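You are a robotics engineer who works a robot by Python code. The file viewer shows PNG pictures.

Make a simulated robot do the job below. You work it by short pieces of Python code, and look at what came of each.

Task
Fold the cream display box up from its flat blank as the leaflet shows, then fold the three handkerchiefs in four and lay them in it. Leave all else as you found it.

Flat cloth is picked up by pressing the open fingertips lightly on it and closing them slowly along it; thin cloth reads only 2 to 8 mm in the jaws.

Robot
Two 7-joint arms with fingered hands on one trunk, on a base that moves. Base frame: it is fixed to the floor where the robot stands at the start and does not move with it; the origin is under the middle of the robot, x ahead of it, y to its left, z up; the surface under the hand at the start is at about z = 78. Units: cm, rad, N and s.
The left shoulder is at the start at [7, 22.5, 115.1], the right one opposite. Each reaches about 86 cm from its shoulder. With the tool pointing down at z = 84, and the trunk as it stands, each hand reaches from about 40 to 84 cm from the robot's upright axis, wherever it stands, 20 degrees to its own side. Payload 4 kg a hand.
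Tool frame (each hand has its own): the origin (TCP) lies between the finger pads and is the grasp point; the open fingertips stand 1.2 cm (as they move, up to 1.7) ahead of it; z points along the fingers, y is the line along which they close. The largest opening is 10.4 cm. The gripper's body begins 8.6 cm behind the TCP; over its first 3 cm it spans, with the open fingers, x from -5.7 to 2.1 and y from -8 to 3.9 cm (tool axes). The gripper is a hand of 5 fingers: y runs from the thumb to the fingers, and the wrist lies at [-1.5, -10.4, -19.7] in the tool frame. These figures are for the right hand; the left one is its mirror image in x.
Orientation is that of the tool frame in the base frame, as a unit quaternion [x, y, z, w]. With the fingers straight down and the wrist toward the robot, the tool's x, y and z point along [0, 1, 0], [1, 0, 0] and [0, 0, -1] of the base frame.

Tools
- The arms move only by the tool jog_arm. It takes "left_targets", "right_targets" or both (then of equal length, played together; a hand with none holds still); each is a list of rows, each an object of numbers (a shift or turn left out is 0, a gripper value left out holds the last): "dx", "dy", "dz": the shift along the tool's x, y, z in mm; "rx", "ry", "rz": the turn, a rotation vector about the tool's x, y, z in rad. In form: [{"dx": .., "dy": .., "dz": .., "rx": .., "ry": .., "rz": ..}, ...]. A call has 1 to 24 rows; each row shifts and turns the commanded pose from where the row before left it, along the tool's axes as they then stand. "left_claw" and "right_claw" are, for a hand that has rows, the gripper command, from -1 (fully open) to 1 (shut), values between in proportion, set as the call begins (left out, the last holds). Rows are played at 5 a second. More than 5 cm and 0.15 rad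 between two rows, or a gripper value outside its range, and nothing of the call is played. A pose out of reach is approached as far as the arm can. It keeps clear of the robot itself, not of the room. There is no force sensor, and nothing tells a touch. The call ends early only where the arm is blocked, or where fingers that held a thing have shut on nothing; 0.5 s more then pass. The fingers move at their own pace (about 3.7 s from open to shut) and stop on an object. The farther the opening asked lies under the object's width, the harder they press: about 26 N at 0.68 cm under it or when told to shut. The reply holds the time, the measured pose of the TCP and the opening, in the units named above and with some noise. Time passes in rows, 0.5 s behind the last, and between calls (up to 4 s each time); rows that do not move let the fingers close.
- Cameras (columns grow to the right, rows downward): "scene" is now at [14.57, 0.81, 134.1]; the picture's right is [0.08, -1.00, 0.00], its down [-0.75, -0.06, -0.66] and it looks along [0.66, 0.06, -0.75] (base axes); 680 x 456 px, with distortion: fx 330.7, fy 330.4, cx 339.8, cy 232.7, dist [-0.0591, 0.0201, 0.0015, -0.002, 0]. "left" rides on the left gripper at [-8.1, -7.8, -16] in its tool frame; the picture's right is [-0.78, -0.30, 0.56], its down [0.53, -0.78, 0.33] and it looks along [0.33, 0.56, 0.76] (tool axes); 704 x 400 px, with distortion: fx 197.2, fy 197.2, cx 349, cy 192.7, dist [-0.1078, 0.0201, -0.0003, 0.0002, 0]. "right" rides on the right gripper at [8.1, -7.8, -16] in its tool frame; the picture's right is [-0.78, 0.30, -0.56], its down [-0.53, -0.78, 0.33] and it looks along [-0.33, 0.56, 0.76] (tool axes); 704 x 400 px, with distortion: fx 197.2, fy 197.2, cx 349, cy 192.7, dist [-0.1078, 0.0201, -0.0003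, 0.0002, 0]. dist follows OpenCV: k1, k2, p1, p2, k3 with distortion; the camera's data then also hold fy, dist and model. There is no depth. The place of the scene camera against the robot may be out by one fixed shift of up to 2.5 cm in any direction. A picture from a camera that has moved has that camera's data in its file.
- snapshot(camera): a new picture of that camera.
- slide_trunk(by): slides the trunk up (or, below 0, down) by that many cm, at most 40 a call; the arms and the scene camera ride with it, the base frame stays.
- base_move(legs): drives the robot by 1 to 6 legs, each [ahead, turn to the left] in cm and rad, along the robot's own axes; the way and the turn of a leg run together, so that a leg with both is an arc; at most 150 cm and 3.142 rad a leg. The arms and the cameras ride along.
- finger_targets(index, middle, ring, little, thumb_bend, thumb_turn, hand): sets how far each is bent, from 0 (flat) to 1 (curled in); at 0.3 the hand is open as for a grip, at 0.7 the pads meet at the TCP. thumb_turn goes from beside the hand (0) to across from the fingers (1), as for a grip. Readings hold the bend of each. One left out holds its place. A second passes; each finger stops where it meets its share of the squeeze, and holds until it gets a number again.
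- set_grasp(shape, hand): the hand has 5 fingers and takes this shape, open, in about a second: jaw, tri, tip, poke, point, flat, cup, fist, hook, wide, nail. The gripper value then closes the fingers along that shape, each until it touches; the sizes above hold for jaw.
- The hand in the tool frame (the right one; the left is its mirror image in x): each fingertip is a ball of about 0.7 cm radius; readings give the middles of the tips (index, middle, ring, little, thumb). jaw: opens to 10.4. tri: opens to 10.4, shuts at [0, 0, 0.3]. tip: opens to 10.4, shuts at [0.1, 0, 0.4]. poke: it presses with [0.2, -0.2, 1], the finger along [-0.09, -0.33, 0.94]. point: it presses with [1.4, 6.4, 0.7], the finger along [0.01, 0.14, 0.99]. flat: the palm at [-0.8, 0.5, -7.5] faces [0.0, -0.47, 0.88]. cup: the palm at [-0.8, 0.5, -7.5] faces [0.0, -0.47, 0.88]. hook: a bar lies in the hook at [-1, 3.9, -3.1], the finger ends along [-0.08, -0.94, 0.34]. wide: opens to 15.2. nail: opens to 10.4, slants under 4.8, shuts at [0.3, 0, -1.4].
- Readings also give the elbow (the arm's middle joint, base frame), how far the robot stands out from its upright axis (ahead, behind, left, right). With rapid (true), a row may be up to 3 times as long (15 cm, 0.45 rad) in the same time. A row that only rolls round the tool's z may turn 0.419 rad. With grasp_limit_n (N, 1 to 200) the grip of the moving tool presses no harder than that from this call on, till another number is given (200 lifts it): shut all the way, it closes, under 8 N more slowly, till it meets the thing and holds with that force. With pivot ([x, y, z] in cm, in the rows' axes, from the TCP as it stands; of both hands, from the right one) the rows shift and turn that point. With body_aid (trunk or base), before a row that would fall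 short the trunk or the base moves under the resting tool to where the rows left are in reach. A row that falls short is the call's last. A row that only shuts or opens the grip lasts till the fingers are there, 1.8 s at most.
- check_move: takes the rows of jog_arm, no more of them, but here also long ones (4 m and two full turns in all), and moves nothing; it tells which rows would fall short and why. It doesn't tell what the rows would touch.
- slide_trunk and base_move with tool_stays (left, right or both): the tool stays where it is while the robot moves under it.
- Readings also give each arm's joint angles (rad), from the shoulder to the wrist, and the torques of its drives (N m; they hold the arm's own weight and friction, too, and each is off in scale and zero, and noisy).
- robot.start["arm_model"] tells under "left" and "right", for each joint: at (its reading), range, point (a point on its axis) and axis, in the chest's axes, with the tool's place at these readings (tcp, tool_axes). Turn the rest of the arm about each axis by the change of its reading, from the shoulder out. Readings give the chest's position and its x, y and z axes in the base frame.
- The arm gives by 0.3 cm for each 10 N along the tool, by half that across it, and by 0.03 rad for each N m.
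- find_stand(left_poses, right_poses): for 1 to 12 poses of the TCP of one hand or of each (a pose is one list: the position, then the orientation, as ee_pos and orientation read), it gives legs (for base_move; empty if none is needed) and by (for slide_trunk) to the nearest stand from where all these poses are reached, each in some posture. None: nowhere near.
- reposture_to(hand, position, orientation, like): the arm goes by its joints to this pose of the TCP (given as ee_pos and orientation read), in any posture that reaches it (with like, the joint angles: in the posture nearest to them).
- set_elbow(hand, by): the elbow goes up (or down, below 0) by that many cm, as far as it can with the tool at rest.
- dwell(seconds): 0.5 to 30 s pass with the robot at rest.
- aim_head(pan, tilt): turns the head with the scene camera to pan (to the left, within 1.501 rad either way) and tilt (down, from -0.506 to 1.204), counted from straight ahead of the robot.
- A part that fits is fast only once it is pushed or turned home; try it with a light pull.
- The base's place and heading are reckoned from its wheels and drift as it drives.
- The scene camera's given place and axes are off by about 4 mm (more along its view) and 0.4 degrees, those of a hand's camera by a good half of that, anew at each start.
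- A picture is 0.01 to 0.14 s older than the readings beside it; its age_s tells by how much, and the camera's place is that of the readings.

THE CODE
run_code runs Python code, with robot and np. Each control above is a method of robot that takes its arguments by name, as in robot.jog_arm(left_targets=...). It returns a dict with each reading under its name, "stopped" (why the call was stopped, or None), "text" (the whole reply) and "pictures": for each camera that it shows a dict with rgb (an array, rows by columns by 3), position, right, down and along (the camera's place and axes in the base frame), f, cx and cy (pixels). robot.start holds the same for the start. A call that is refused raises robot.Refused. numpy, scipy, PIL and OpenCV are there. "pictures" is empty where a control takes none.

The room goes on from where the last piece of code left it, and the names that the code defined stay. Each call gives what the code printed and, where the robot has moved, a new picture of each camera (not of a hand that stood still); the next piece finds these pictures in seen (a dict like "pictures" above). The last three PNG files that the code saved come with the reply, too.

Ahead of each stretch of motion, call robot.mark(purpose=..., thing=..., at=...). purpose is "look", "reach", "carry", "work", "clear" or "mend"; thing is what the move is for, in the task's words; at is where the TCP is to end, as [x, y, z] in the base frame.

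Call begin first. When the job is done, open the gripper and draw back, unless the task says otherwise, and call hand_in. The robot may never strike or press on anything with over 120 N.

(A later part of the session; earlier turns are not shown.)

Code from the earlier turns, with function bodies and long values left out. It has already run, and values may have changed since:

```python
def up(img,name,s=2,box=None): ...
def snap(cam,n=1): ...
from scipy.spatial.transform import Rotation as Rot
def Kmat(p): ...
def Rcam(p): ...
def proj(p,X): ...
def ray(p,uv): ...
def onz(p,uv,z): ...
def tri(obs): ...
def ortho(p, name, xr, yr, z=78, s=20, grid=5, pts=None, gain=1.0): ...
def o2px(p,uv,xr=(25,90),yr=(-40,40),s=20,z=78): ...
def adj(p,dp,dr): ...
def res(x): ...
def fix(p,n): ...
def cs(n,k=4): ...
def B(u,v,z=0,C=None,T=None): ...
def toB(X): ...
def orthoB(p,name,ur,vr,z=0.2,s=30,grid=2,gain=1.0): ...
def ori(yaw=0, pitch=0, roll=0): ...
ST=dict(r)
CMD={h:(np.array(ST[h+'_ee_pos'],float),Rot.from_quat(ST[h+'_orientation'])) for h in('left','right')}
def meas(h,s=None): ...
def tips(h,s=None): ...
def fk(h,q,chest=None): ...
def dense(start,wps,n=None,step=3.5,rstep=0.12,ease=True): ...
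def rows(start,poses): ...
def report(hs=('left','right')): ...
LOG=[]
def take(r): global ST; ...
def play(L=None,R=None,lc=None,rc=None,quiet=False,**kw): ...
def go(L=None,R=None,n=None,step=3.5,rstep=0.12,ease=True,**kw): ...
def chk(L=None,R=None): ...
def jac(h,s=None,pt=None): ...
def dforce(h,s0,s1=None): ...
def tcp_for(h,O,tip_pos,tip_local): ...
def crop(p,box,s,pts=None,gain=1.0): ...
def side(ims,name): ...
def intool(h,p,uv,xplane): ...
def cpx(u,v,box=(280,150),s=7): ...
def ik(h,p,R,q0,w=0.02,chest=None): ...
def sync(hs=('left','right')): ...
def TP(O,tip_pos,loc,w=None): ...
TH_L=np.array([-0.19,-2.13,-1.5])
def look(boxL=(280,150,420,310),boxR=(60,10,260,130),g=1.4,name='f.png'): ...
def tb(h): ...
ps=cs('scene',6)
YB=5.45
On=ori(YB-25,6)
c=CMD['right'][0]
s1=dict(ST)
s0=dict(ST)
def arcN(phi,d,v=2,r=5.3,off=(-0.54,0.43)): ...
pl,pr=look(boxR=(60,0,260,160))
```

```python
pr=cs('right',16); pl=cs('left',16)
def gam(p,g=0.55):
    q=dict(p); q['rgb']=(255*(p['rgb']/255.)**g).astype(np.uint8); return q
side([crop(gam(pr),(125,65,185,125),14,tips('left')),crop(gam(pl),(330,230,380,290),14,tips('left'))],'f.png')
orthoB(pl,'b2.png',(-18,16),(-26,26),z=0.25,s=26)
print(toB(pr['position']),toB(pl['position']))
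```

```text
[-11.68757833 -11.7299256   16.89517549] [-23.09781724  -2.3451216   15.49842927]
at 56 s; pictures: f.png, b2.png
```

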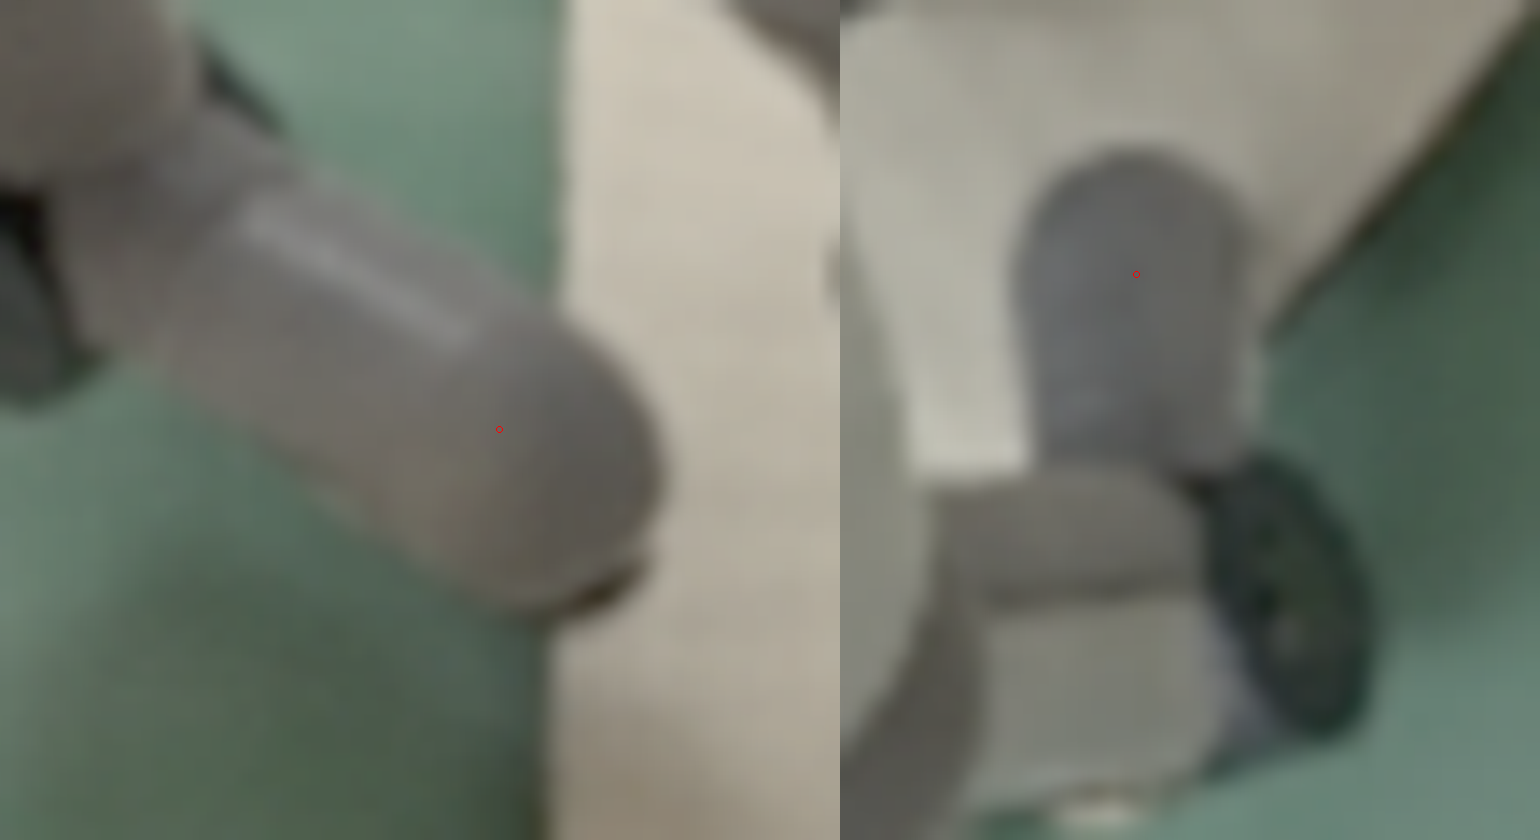

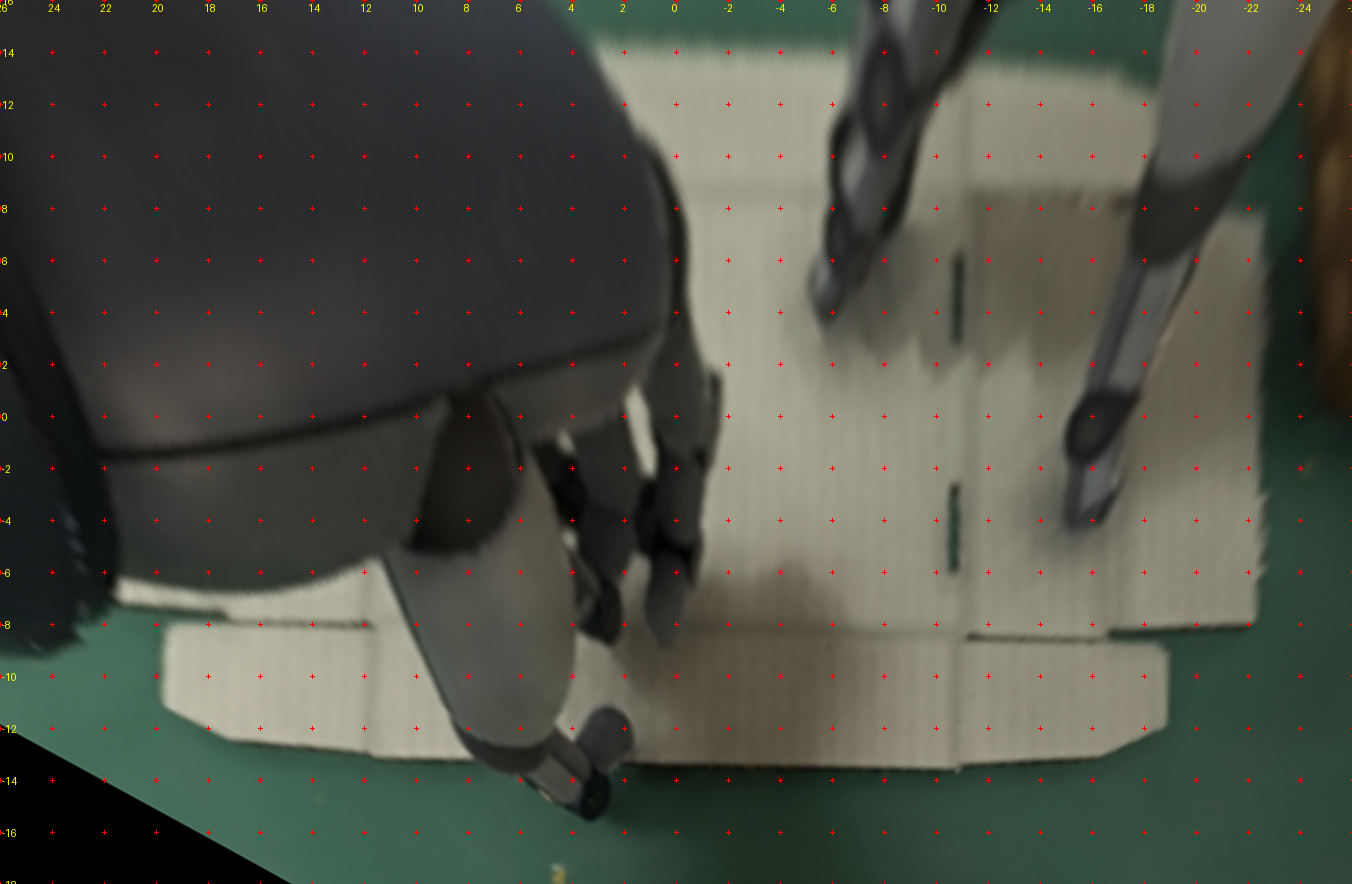

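```python
P,R=meas('left'); c0=tips('left')[4]
ax=R.apply(np.array([0,np.cos(np.radians(17)),np.sin(np.radians(17))])); dors=R.apply(np.array([0,-np.sin(np.radians(17)),np.cos(np.radians(17))])); lat=R.apply([1,0,0])
def cp(u,v,box,s): return np.array([box[0]+u/s-.5,box[1]+v/s-.5])
# shift from seen ball centre to projected one
offR=cp(499,429,(125,65),14)-cp(518,465,(125,65),14)
for uv in [(545,620),(600,605),(650,555)]:
    d=ray(pr,cp(*uv,(125,65),14)+offR)[0]
    for dd in (0.6,0.7,0.8):
        t=(dd-(pr['position']-c0)@dors)/(d@dors); X=pr['position']+t*d-c0
        print(uv,dd,'axial %.2f lat %.2f'%(X@ax,X@lat))
d=ray(pl,cp(1258-840,225,(330,230),14))[0]
for dd in (0.6,0.7,0.8):
    t=(dd-(pl['position']-c0)@dors)/(d@dors); X=pl['position']+t*d-c0; print('L',dd,'axial %.2f lat %.2f'%(X@ax,X@lat))
# friction seen while the right fingertips slid over the blank
for i,l in enumerate(LOG): print(i,l['time'],l['right_joint angles'][:2],l['right_joint torques'],l['right_ee_pos'])
```

```text
(545, 620) 0.6 axial 0.35 lat -0.40
(545, 620) 0.7 axial 0.32 lat -0.34
(545, 620) 0.8 axial 0.30 lat -0.27
(600, 605) 0.6 axial 0.50 lat -0.15
(600, 605) 0.7 axial 0.47 lat -0.08
(600, 605) 0.8 axial 0.45 lat -0.01
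(650, 555) 0.6 axial 0.54 lat 0.30
(650, 555) 0.7 axial 0.52 lat 0.38
(650, 555) 0.8 axial 0.49 lat 0.45
L 0.6 axial 0.35 lat -0.55
L 0.7 axial 0.43 lat -0.49
L 0.8 axial 0.50 lat -0.43
0 7.2 [0.93, 0.74] [15.62, 4.44, 5.9, 1.72, -0.93, 0.45, -0.17] [49.2, -15.21, 92.53]
1 8.0 [0.93, 0.74] [15.63, 4.39, 5.82, 2.07, -0.91, 0.49, -0.18] [49.19, -15.21, 92.52]
2 10.8 [0.93, 0.74] [15.93, 3.74, 5.79, 1.84, -0.95, 0.48, -0.15] [49.18, -15.26, 92.52]
3 21.5 [1.101, 0.298] [24.01, 1.77, 3.89, 3.74, 0.52, 0.44, -0.13] [66.35, -11.41, 80.65]
4 26.6 [1.101, 0.3] [23.18, 1.52, 4.1, 3.71, 0.59, 0.41, -0.17] [66.34, -11.38, 80.67]
5 29.1 [1.101, 0.3] [23.68, 1.83, 4.07, 3.95, 0.56, 0.44, -0.15] [66.35, -11.41, 80.65]
6 32.4 [1.101, 0.3] [23.73, 1.71, 4.13, 3.72, 0.6, 0.45, -0.12] [66.36, -11.42, 80.65]
7 33.8 [1.096, 0.276] [18.57, 1.67, 1.83, 2.57, -0.24, 0.36, -0.24] [66.46, -11.31, 79.34]
8 34.7 [1.094, 0.278] [18.85, 1.42, 1.63, 2.47, -0.2, 0.32, -0.17] [66.41, -11.3, 79.38]
9 38.3 [0.829, 0.702] [14.22, 5.61, 3.42, 1.81, -0.29, -0.44, -0.24] [54.04, -15.53, 79.36]
10 40.1 [0.836, 0.702] [18.87, 5.68, 6.72, 3.79, 0.57, 0.5, -0.1] [53.89, -15.67, 88.87]
11 44.6 [0.836, 0.702] [18.22, 5.1, 6.54, 3.0, 0.51, 0.61, -0.2] [53.86, -15.68, 88.96]
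12 47.4 [0.941, 0.188] [19.81, 0.98, 2.11, 2.12, -0.3, 0.57, -0.19] [67.49, -8.07, 79.31]
13 49.0 [0.941, 0.187] [19.31, 1.05, 1.89, 2.85, -0.15, 0.4, -0.14] [67.47, -8.09, 79.33]
14 50.3 [0.942, 0.185] [19.29, 0.79, 1.52, 2.44, -0.08, 0.01, -0.22] [67.54, -8.12, 79.3]
15 51.9 [0.941, 0.187] [17.63, 1.46, 1.1, 1.97, -0.27, -0.25, -0.21] [67.73, -8.02, 79.35]
16 53.4 [0.934, 0.185] [13.61, 2.73, -0.39, 0.28, -0.8, -0.68, -0.17] [67.71, -7.97, 79.21]
17 54.7 [0.934, 0.185] [13.7, 1.21, -0.19, 0.49, -0.5, -0.72, -0.19] [67.63, -8.02, 79.24]
18 56.4 [0.929, 0.188] [14.39, 1.35, -0.62, 0.45, -0.82, -0.84, -0.26] [67.74, -8.04, 79.1]
at 56 s; pictures: none, as the robot has not moved
```

```python
def fest(h,sf,s,pt):
    Jv,Jw=jac(h,s,pt); dt=np.array(s[h+'_joint torques'])-np.mean([x[h+'_joint torques'] for x in sf],0)
    F=-np.linalg.lstsq(Jv,dt,rcond=None)[0]; return F.round(1),(dt+Jv@F).round(2)
print(fest('right',[LOG[10],LOG[11]],LOG[9],tips('right',LOG[9])[1]))
print(fest('right',[LOG[10]],LOG[9],tips('right',LOG[9])[1]))
print(fest('right',[LOG[3],LOG[4],LOG[5]],LOG[7],tips('right',LOG[7])[1]))
print(fest('left',[LOG[16]],LOG[17],tips('left',LOG[17])[4]),fest('left',[LOG[18]],LOG[17],tips('left',LOG[17])[4]))
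for i in (12,13,14,15,16,17,18): print(i,tips('right',LOG[i])[[0,1,4]].round(2).tolist())
# right hand's open jaw as seen from the left camera
pl=cs('left',12)
side([crop(gam(pl),(280,50,420,150),10,tips('right'))],'f.png')
```

```text
(array([ 0.4, -0.6,  8.3]), array([-0.1 , -0.06,  0.17, -0.05, -0.  , -0.09, -0.07]))
(array([-0.6, -1.4,  9.6]), array([-0.16, -0.12,  0.31, -0.2 ,  0.12, -0.19, -0.13]))
(array([-0.4, -1.3,  8. ]), array([-0.26,  0.21,  0.19,  0.33,  0.17,  0.25, -0.08]))
(array([-10.4,   0.6,   6.6]), array([ 0.6 ,  0.26, -0.84, -0.05,  0.37,  0.12, -0.06])) (array([-10.1,   2.2,   8.1]), array([ 0.24,  0.05, -0.31, -0.04,  0.11, -0.07, -0.05]))
12 [[70.41, -2.99, 79.04], [71.85, -3.86, 78.95], [64.0, -12.95, 79.05]]
13 [[70.39, -3.01, 79.06], [71.96, -3.88, 79.05], [64.13, -12.87, 79.04]]
14 [[70.48, -3.05, 79.02], [71.95, -3.81, 79.13], [64.18, -12.89, 79.02]]
15 [[70.67, -2.95, 79.1], [72.05, -3.86, 79.1], [64.37, -12.79, 79.03]]
16 [[70.66, -2.91, 79.04], [72.04, -3.82, 79.04], [64.24, -12.83, 78.92]]
17 [[70.57, -2.95, 79.08], [71.95, -3.85, 79.08], [64.27, -12.77, 78.98]]
18 [[70.69, -2.97, 78.97], [72.08, -3.77, 79.03], [64.11, -13.21, 78.97]]
at 56 s; pictures: f.png
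```

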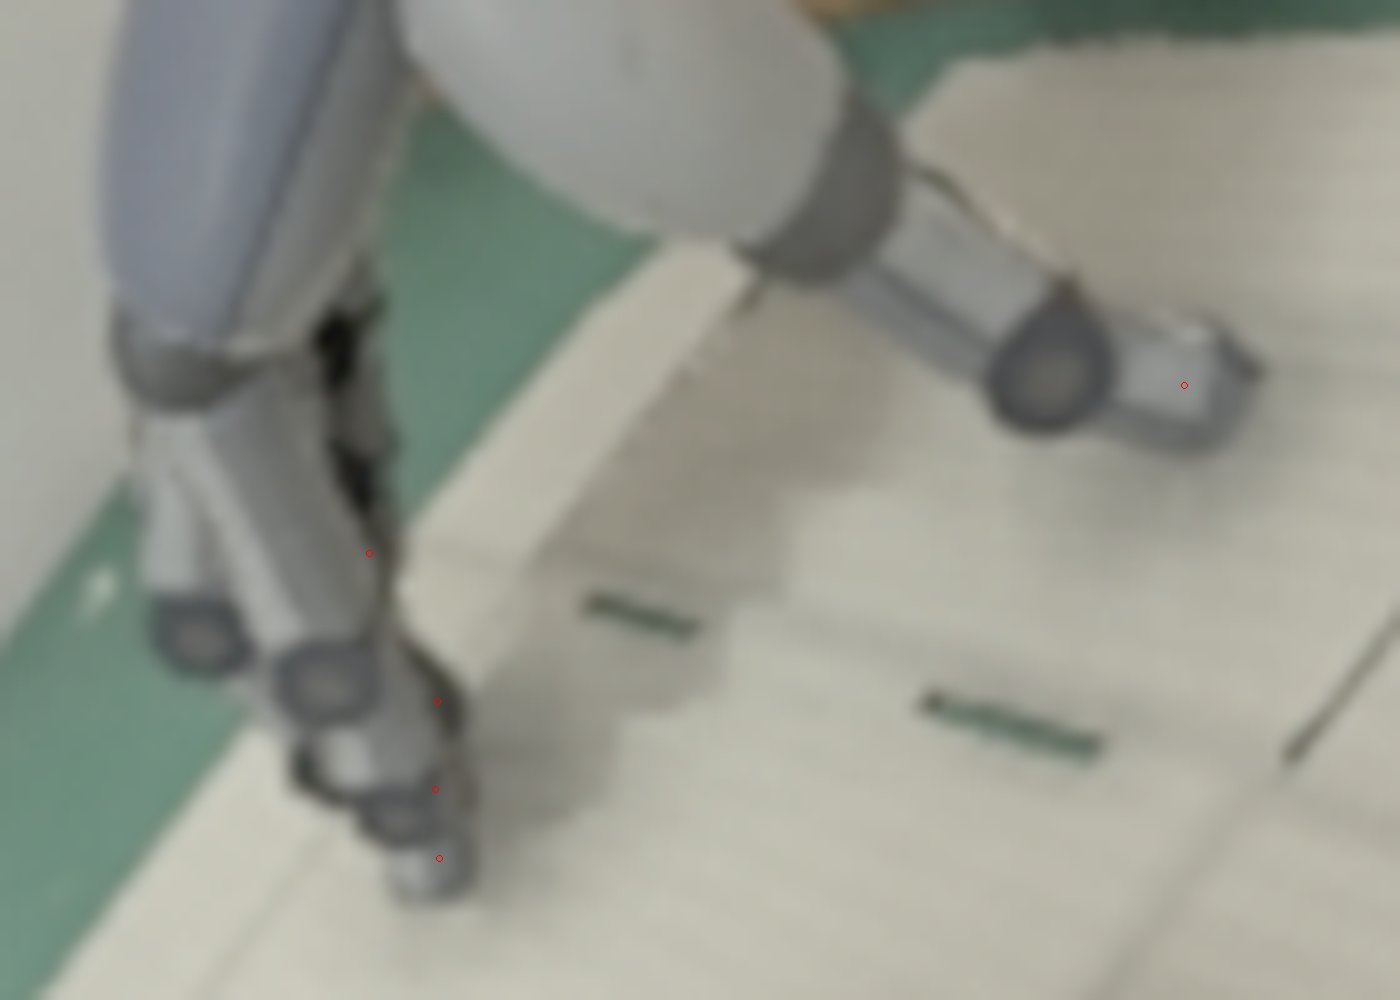

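```python
BC=B(0.3,0.12)[:2]; BT=np.radians(4.35); YB=4.35
On=ori(YB-20,5)
TH8=np.array([0,-4.7,0.3])
robot.mark(purpose="mend",thing="near long wall, take its edge with the thumb pad",at=TP(On,B(-14.6,2,0.7),TH8)[0].tolist())
go(L=[TP(On,B(-14.0,2,4.0),TH8),TP(On,B(-15.0,2,2.2),TH8)],n=8,lc=-0.55)
print(ST['left_fingertips'],tb('left'))
pl=cs('left',8);pr=cs('right',8)
side([crop(gam(pl,.7),(280,150,420,320),5,tips('left')),crop(gam(pr,.7),(40,0,300,170),5,tips('left'))],'f.png')
orthoB(pl,'b2.png',(-18,16),(-26,26),z=0.3,s=26)
```

```text
left pos [56.27  2.24 80.84] err [ 0.03  0.01 -0.07] rot err [-0.003  0.001 -0.004] w 8.15 nail bend [0.38, 0.93, 0.95, 0.96, 0.39, 0.99]
   q [0.59, 0.319, -1.014, 1.552, 0.176, -1.059, 0.768] tq [12.65, -1.47, 5.25, 5.96, -0.44, 0.74, 0.11] elbow [25.6, 31.2, 99.3]
[[-0.08, 4.73, 0.4], [0.92, -0.43, -4.77], [2.45, -0.71, -5.53], [3.65, -0.74, -6.08], [-0.01, -4.84, 0.34]] [[ -6.17  -1.3    2.86]
 [-11.07   1.59   7.55]
 [-10.86   3.14   8.28]
 [-10.52   4.3    8.82]
 [-15.1    2.06   2.08]]
at 58 s; pictures: scene, left, f.png, b2.png
```

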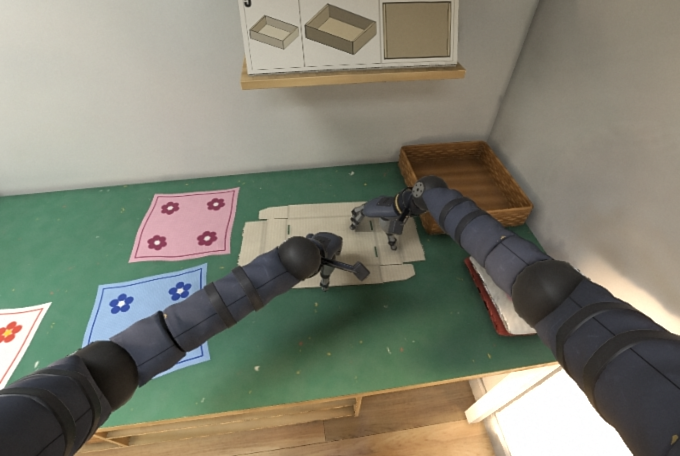

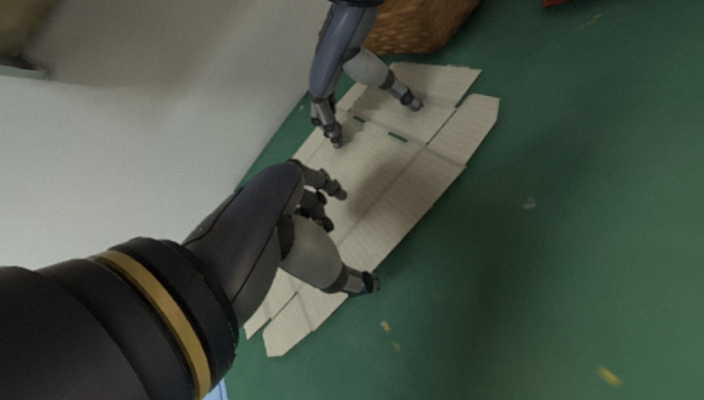

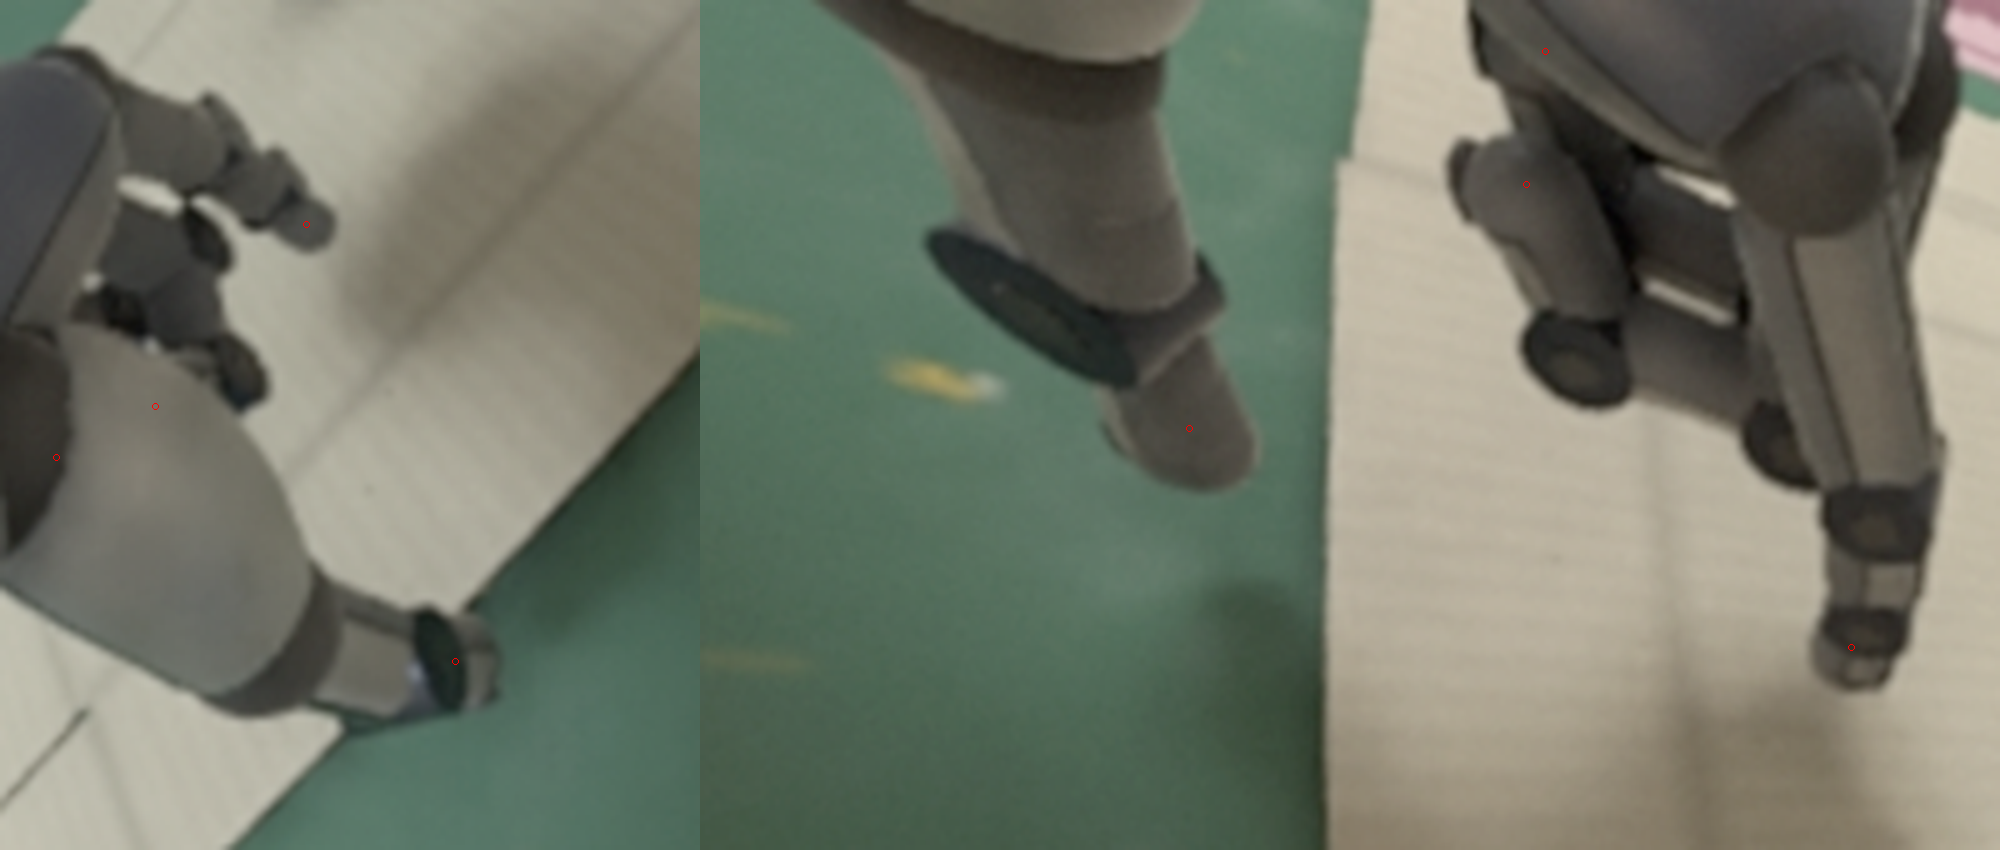

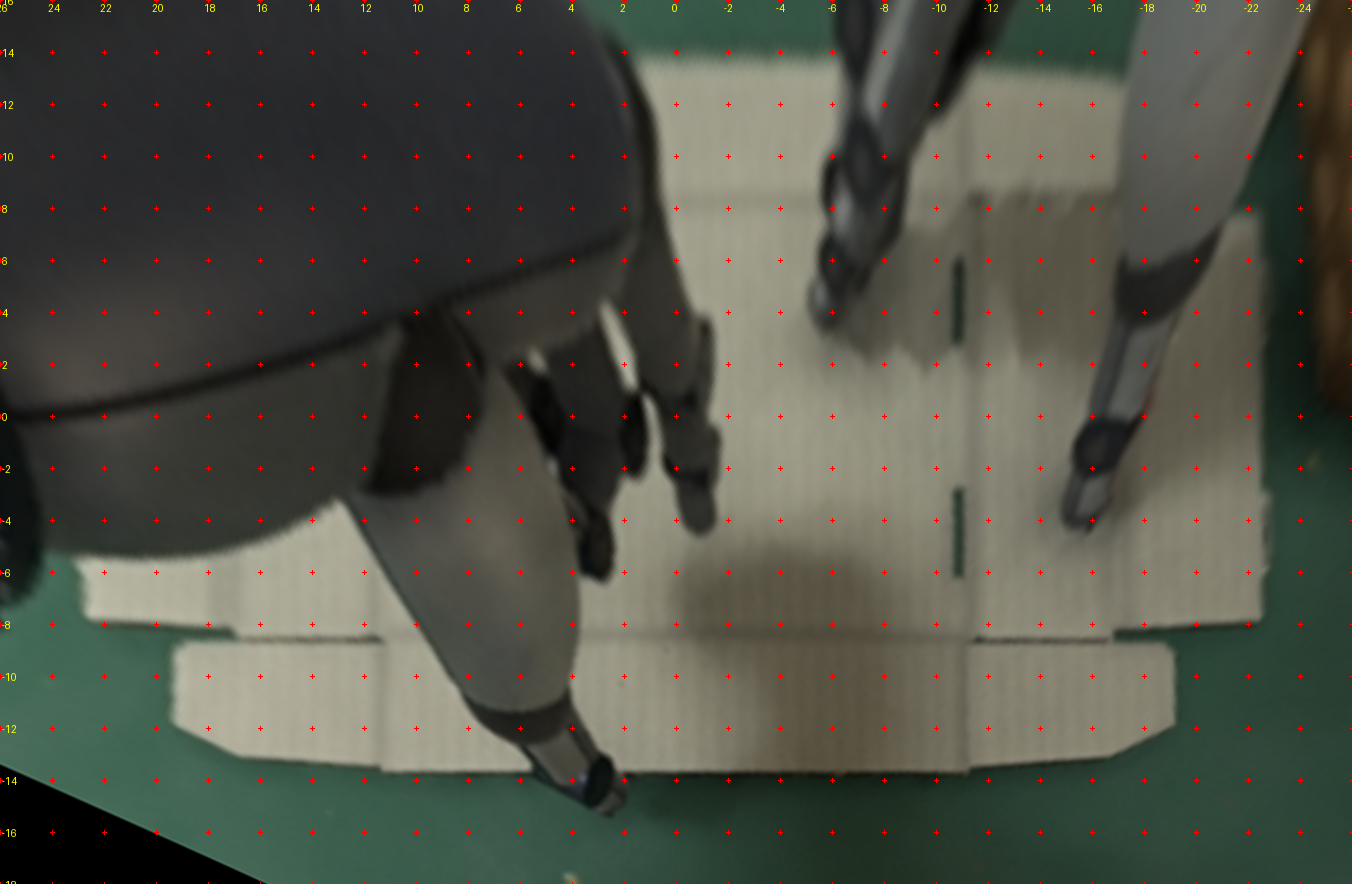

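```python
P,R=meas('left')
def T2(X): return R.inv().apply(X-P).round(2)
X,e=tri([(pl,cp(440,657,(280,150),5)),(pr,cp(1035-700,310,(40,0),5))]); print('thumb dip disc',T2(X),e)
X,e=tri([(pl,cp(468,660,(280,150),5)),(pr,cp(1198-700,440,(40,0),5))]); print('thumb tip',T2(X),e)
print(intool('left',pl,cp(440,657,(280,150),5),-0.9))
print('ix dip',intool('left',pr,cp(1875-700,632,(40,0),5),-0.8),'ix tip',intool('left',pr,cp(1853-700,655,(40,0),5),-0.08),'ix pip',intool('left',pr,cp(1880-700,525,(40,0),5),-0.9))
```

```text
thumb dip disc [-0.96 -5.09 -1.93] [array([0.5, 0. ]), array([ 0.4, -0.5])]
thumb tip [-0.04 -4.84  0.58] [array([-0.8, -0. ]), array([-0.7,  0.7])]
[-0.9  -5.07 -1.88]
ix dip [-0.8   4.99 -0.98] ix tip [-0.08  4.79  0.58] ix pip [-0.9   4.61 -3.24]
at 58 s; pictures: none, as the robot has not moved
```

```python
TH8=np.array([-0.01,-4.84,0.34])
On=ori(YB-20,4)
def RV(deg): return Rot.from_rotvec(np.radians(-deg)*np.array([-np.sin(BT),np.cos(BT),0]))
def RU(deg): return Rot.from_rotvec(np.radians(deg)*np.array([np.cos(BT),np.sin(BT),0]))
def near_pose(phi,beta,d,v=2,O=None,loc=None,r=5.3,dz=0):
    f=np.radians(phi); g=np.radians(35-beta)
    c=B(-8.45-(r-d)*np.cos(f)-0.7*np.cos(g),v,0.3+(r-d)*np.sin(f)+0.7*np.sin(g)+dz)
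    return TP(RV(beta)*(On if O is None else O),c,TH8 if loc is None else loc)
go(L=[TP(On,B(-14.9,2,1.0),TH8),TP(On,B(-14.7,2,0.55),TH8,3)],n=4); s0=dict(ST); print(tb('left')[[0,4]])
robot.mark(purpose="work",thing="near long wall, fold up",at=near_pose(14,20,0.65)[0].tolist())
go(L=[near_pose(0,0,0.65,dz=-0.2)],n=4)
print(tb('left')[[0,4]],dforce('left',s0),ST['left_fingertips'][4])
play(L=[near_pose(f,b,0.65,dz=z) for f,b,z in ((0,2,-.1),(2,5,0),(5,9,0),(8,13,0),(11,17,0),(14,20,0))])
print(tb('left')[[0,4]],ST['left_fingertips'][4])
pl=cs('left',4);pr=cs('right',4)
side([crop(gam(pl,.7),(280,150,420,320),5,tips('left')),crop(gam(pr,.7),(40,0,300,170),5,tips('left'))],'f.png')
```

```text
left pos [56.69  2.12 79.41] err [ 0.   -0.1   0.18] rot err [-0.003  0.     0.   ] w 8.18 nail bend [0.38, 0.93, 0.95, 0.96, 0.39, 0.98]
   q [0.592, 0.295, -1.016, 1.487, 0.182, -1.03, 0.759] tq [11.97, -0.42, 4.44, 4.48, -0.3, 0.3, 0.0] elbow [25.79, 30.5, 99.2]
[[ -5.76  -1.43   1.34]
 [-14.82   1.99   0.76]]
left pos [57.53  2.2  79.35] err [-0.18 -0.1   0.17] rot err [-0.001  0.004  0.   ] w 8.18 nail bend [0.38, 0.93, 0.95, 0.96, 0.38, 0.98]
   q [0.609, 0.284, -1.012, 1.449, 0.199, -1.016, 0.744] tq [13.27, -0.15, 5.03, 4.52, -0.86, 0.7, 0.02] elbow [26.3, 30.1, 99.5]
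[[ -4.91  -1.42   1.26]
 [-14.12   1.93   0.66]] [-2.5  0.1 -0.3] [-0.08, -5.09, 0.36]
left pos [57.25  2.27 81.79] err [0. 0. 0.] rot err [ 0.003 -0.004 -0.003] w 8.02 nail bend [0.38, 0.93, 0.95, 0.96, 0.4, 0.99]
   q [0.464, 0.326, -1.033, 1.606, -0.323, -0.916, 0.958] tq [11.64, -1.45, 4.85, 6.22, -0.64, 0.6, 0.18] elbow [22.1, 31.4, 97.2]
[[ -5.44  -1.35   5.26]
 [-13.63   2.02   1.72]] [0.0, -4.8, 0.22]
at 63 s; pictures: scene, right, left, f.png
```

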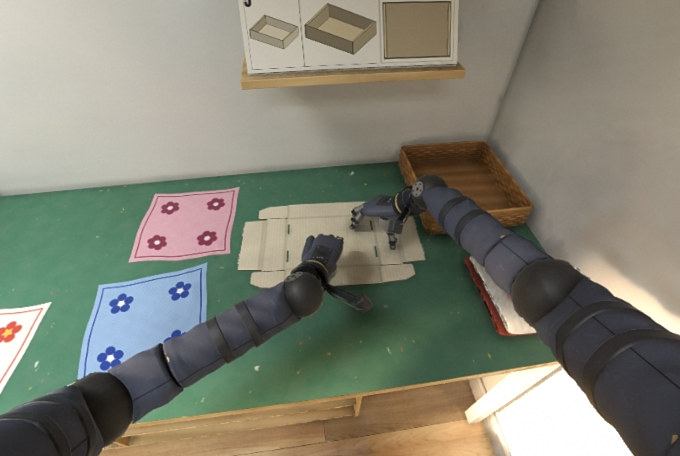

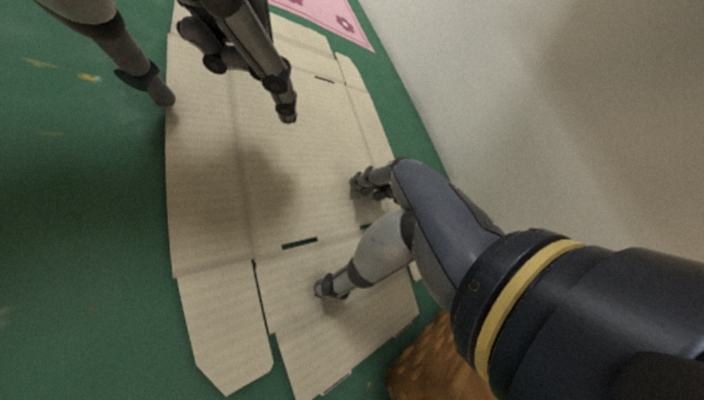

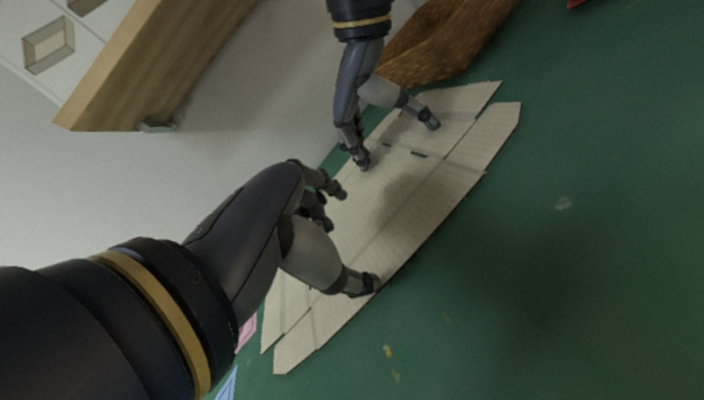

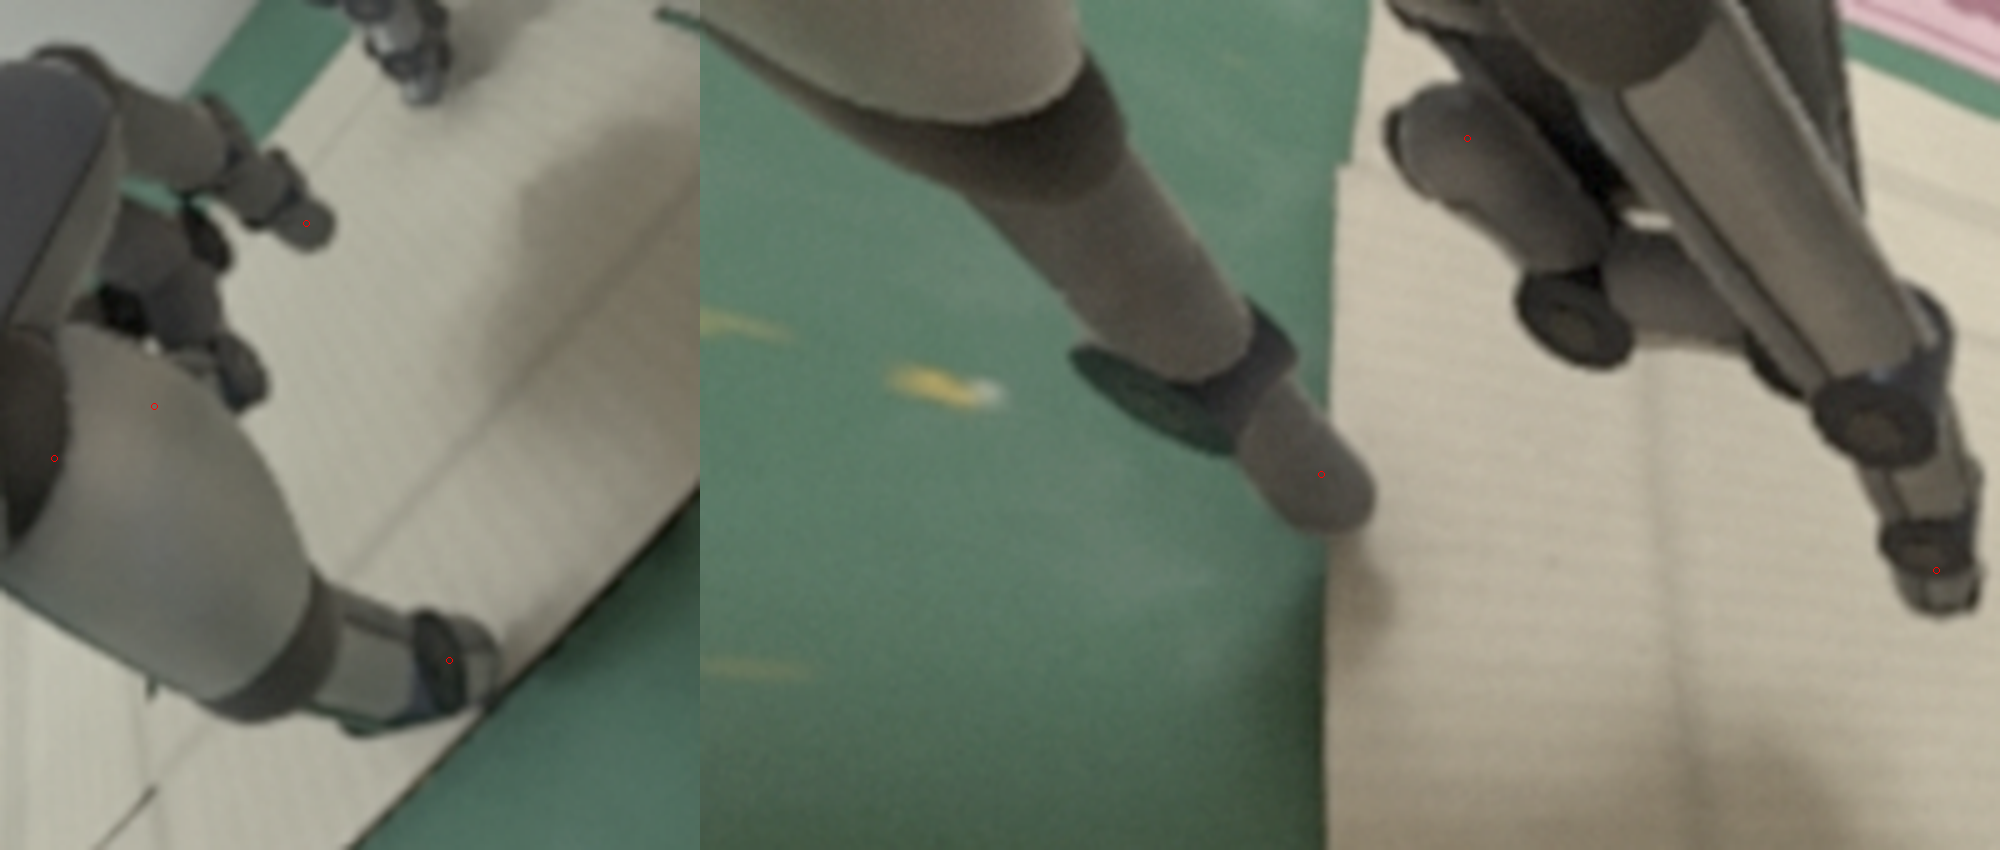

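```python
T0C=np.array([65.95,2.24]); T0T=np.radians(8.15)
def T0(u,v,z=0): return B(u,v,z,T0C,T0T)
Ow=ori(YB+60,0)
robot.mark(purpose="reach",thing="cream display box blank, to slide it to the table edge",at=B(-1,-9,-0.4).tolist())
c=CMD['right'][0]
go(L=[(np.array([55,6,84.5]),ori(-20,15)),(np.array([47,14,85.]),ori(-35,0))],R=[(c+[0,0,2.2],ori(56,0)),(B(-1,-9,3.0),Ow)],lc=0.45)
take(robot.set_grasp(shape='wide',hand='right'))
print(ST['right_fingertips'],ST['right_bend'],ST['right_width'],tb('right'))
pl=cs('left',6);ps=cs('scene',6)
BCs,BTs=BC.copy(),BT
BC,BT=T0C,T0T
orthoB(ps,'b1.png',(-42,16),(-40,40),z=0,s=18); orthoB(pl,'b2.png',(-42,16),(-40,40),z=0,s=18)
BC,BT=BCs,BTs
```

```text
left pos [47.06 13.99 84.93] err [ 0.06 -0.01 -0.07] rot err [-0.001  0.002  0.002] w 2.86 nail bend [0.71, 0.93, 0.95, 0.96, 0.5, 1.0]
   q [0.63, 0.859, -1.1, 1.986, 0.649, -0.942, 0.485] tq [10.54, 4.64, 6.57, 4.43, -0.09, 0.6, 0.16] elbow [21.2, 46.3, 107.1]
right pos [66.57 -6.43 81.06] err [ 0.02 -0.01  0.06] rot err [ 0.002 -0.    -0.002] w 10.18 jaw bend [0.3, 0.3, 0.3, 0.3, 0.32, 0.97]
   q [0.97, 0.169, -0.937, 0.681, 1.342, -0.953, -0.948] tq [22.41, 0.99, 3.47, 4.12, 0.45, 0.6, -0.15] elbow [34.7, -26.5, 107.6]
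[[0.6, 8.2, -1.33], [-1.11, 8.0, -1.01], [-2.84, 7.92, -1.32], [-4.58, 7.55, -3.37], [-0.07, -8.27, -1.36]] [0.14, 0.18, 0.16, 0.03, 0.0, 1.0] 14.9 [[  2.62  -1.65   4.39]
 [  4.    -2.68   4.07]
 [  5.45  -3.62   4.37]
 [  6.77  -4.82   6.42]
 [ -5.09 -16.21   4.38]]
at 66 s; pictures: scene, right, left, b1.png, b2.png
```

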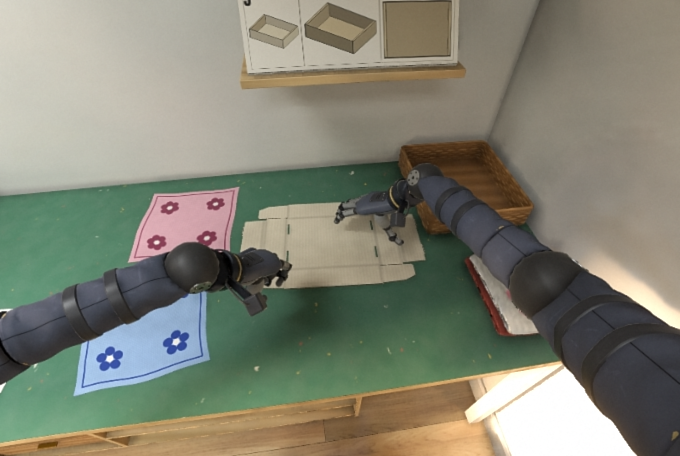

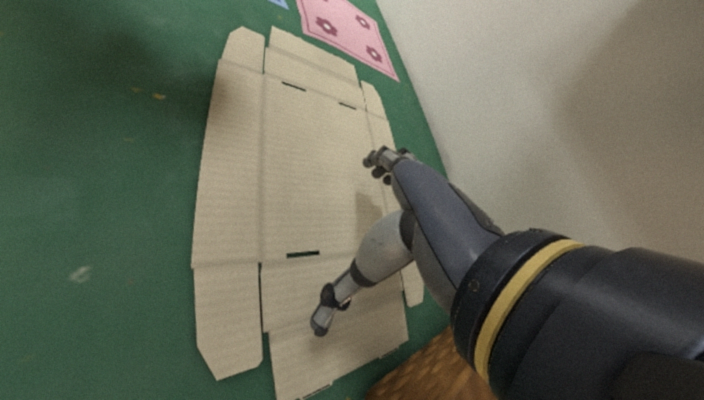

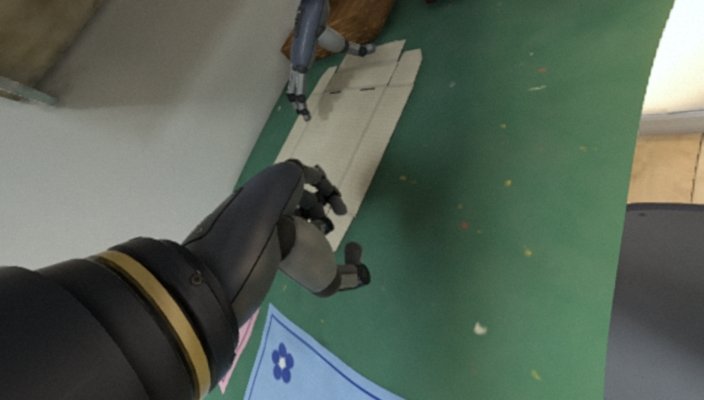

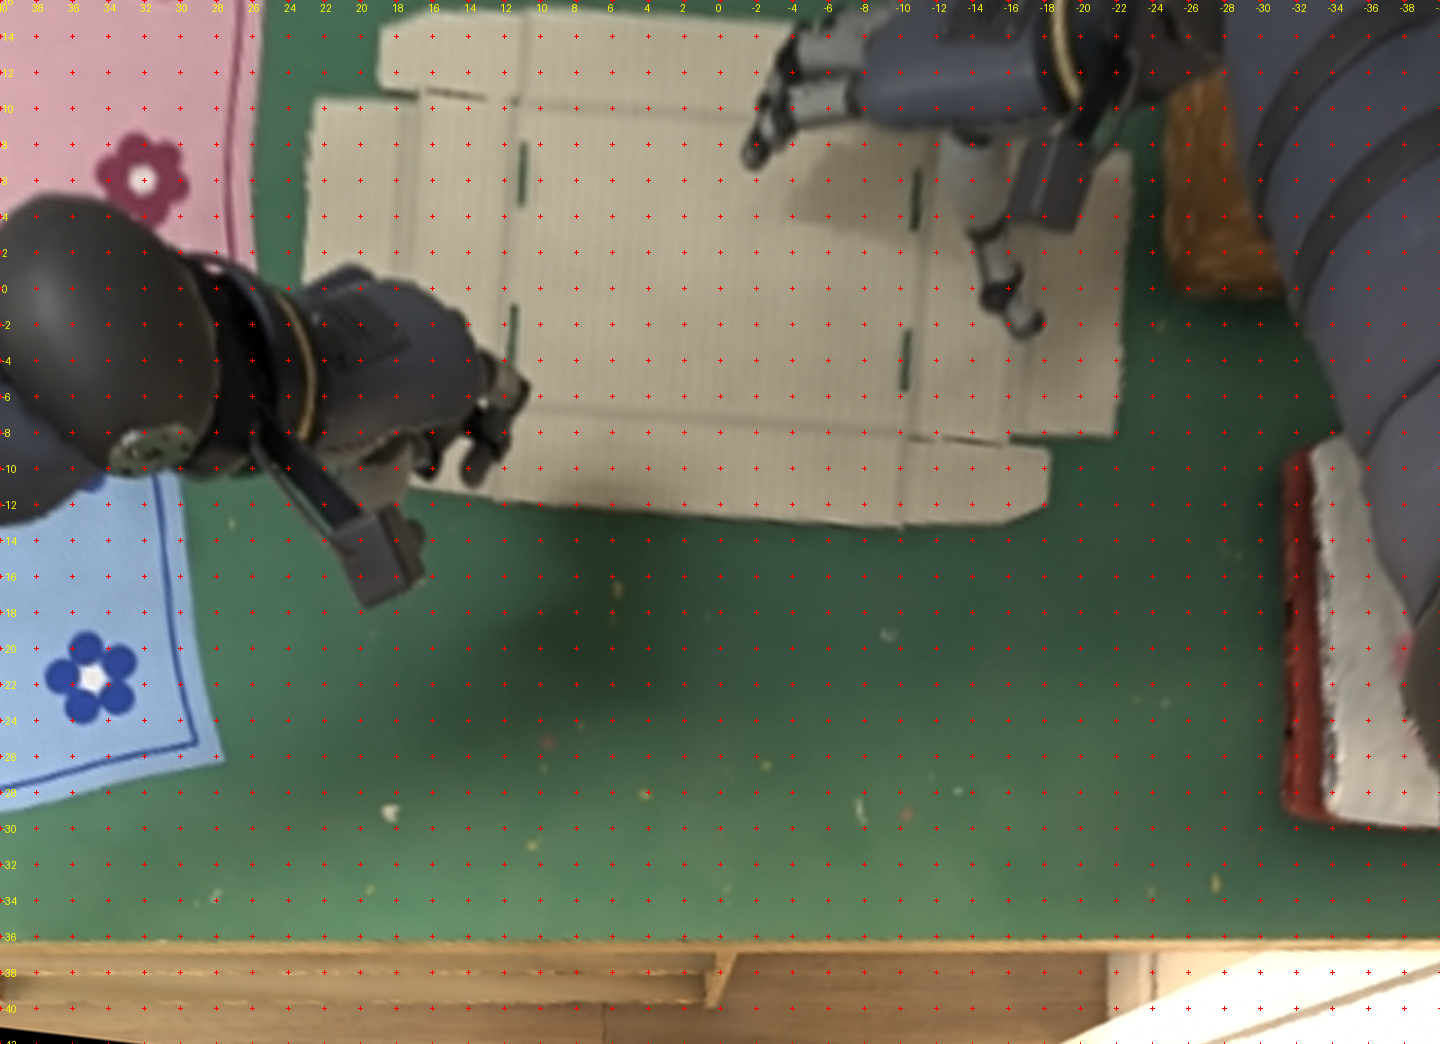

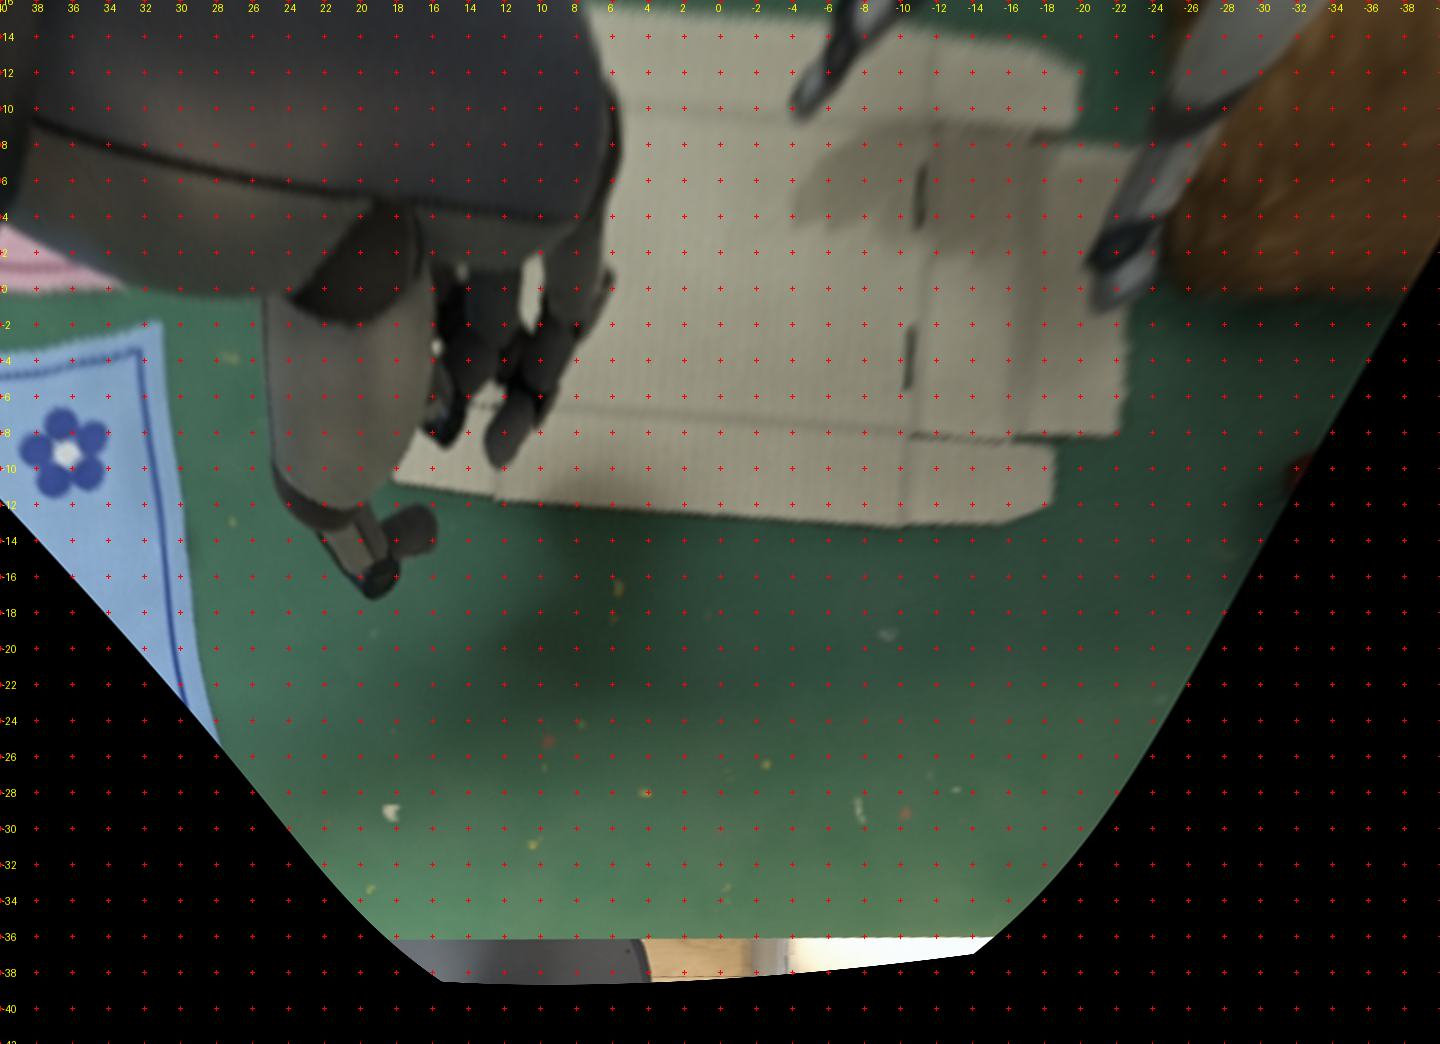

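```python
Ow=ori(YB+60,1.2)
go(R=[(B(-1,-9,0.6),Ow),(B(-1,-9,-0.75),Ow,3)])
print(tb('right'))
Cm=T0(-14.6,-1.5)[:2]
pw=B(-1,-9,-0.75,Cm,T0T); Ow2=ori(8.15+60,1.2)
robot.mark(purpose="carry",thing="cream display box blank, to the table edge",at=pw.tolist())
go(R=[(pw,Ow2)],L=[(np.array([44,15,86.]),ori(-35,0))],step=1.8)
BC,BT=Cm,T0T
print(tb('right'))
pl=cs('left',4);pr=cs('right',4)
orthoB(pr,'b1.png',(-24,16),(-26,26),z=0.2,s=24)
```

```text
right pos [66.57 -6.41 77.48] err [0.02 0.01 0.23] rot err [-0.002  0.001 -0.004] w 15.12 wide bend [0.14, 0.16, 0.13, 0.0, 0.0, 1.0]
   q [0.962, 0.087, -0.887, 0.471, 1.393, -0.894, -1.133] tq [20.92, -0.22, 1.44, 2.91, 0.21, 0.43, -0.13] elbow [34.8, -23.8, 107.3]
[[  2.64  -1.55   0.99]
 [  4.08  -2.42   0.95]
 [  5.55  -3.26   1.34]
 [  6.71  -4.79   3.17]
 [ -5.17 -16.36   0.89]]
left pos [44.02 14.95 86.  ] err [ 0.02 -0.05  0.  ] rot err [-0.001  0.002  0.002] w 2.86 nail bend [0.71, 0.93, 0.95, 0.96, 0.5, 1.0]
   q [0.583, 0.935, -1.086, 2.105, 0.618, -0.956, 0.536] tq [9.19, 6.15, 6.67, 4.75, -0.3, 0.6, 0.18] elbow [19.3, 48.0, 108.1]
right pos [ 52.02 -10.33  77.41] err [0.02 0.04 0.16] rot err [ 0.007 -0.003 -0.007] w 15.09 wide bend [0.14, 0.15, 0.13, 0.0, 0.0, 1.0]
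   q [0.635, 0.583, -1.012, 1.435, 1.25, -0.848, -0.677] tq [14.68, 4.9, 4.31, 3.24, 0.05, 0.35, -0.27] elbow [24.8, -39.2, 102.9]
[[  2.67  -1.55   1.01]
 [  4.18  -2.3    0.91]
 [  5.57  -3.28   1.36]
 [  6.71  -4.78   3.39]
 [ -5.3  -16.26   0.62]]
at 70 s; pictures: scene, right, left, b1.png
```

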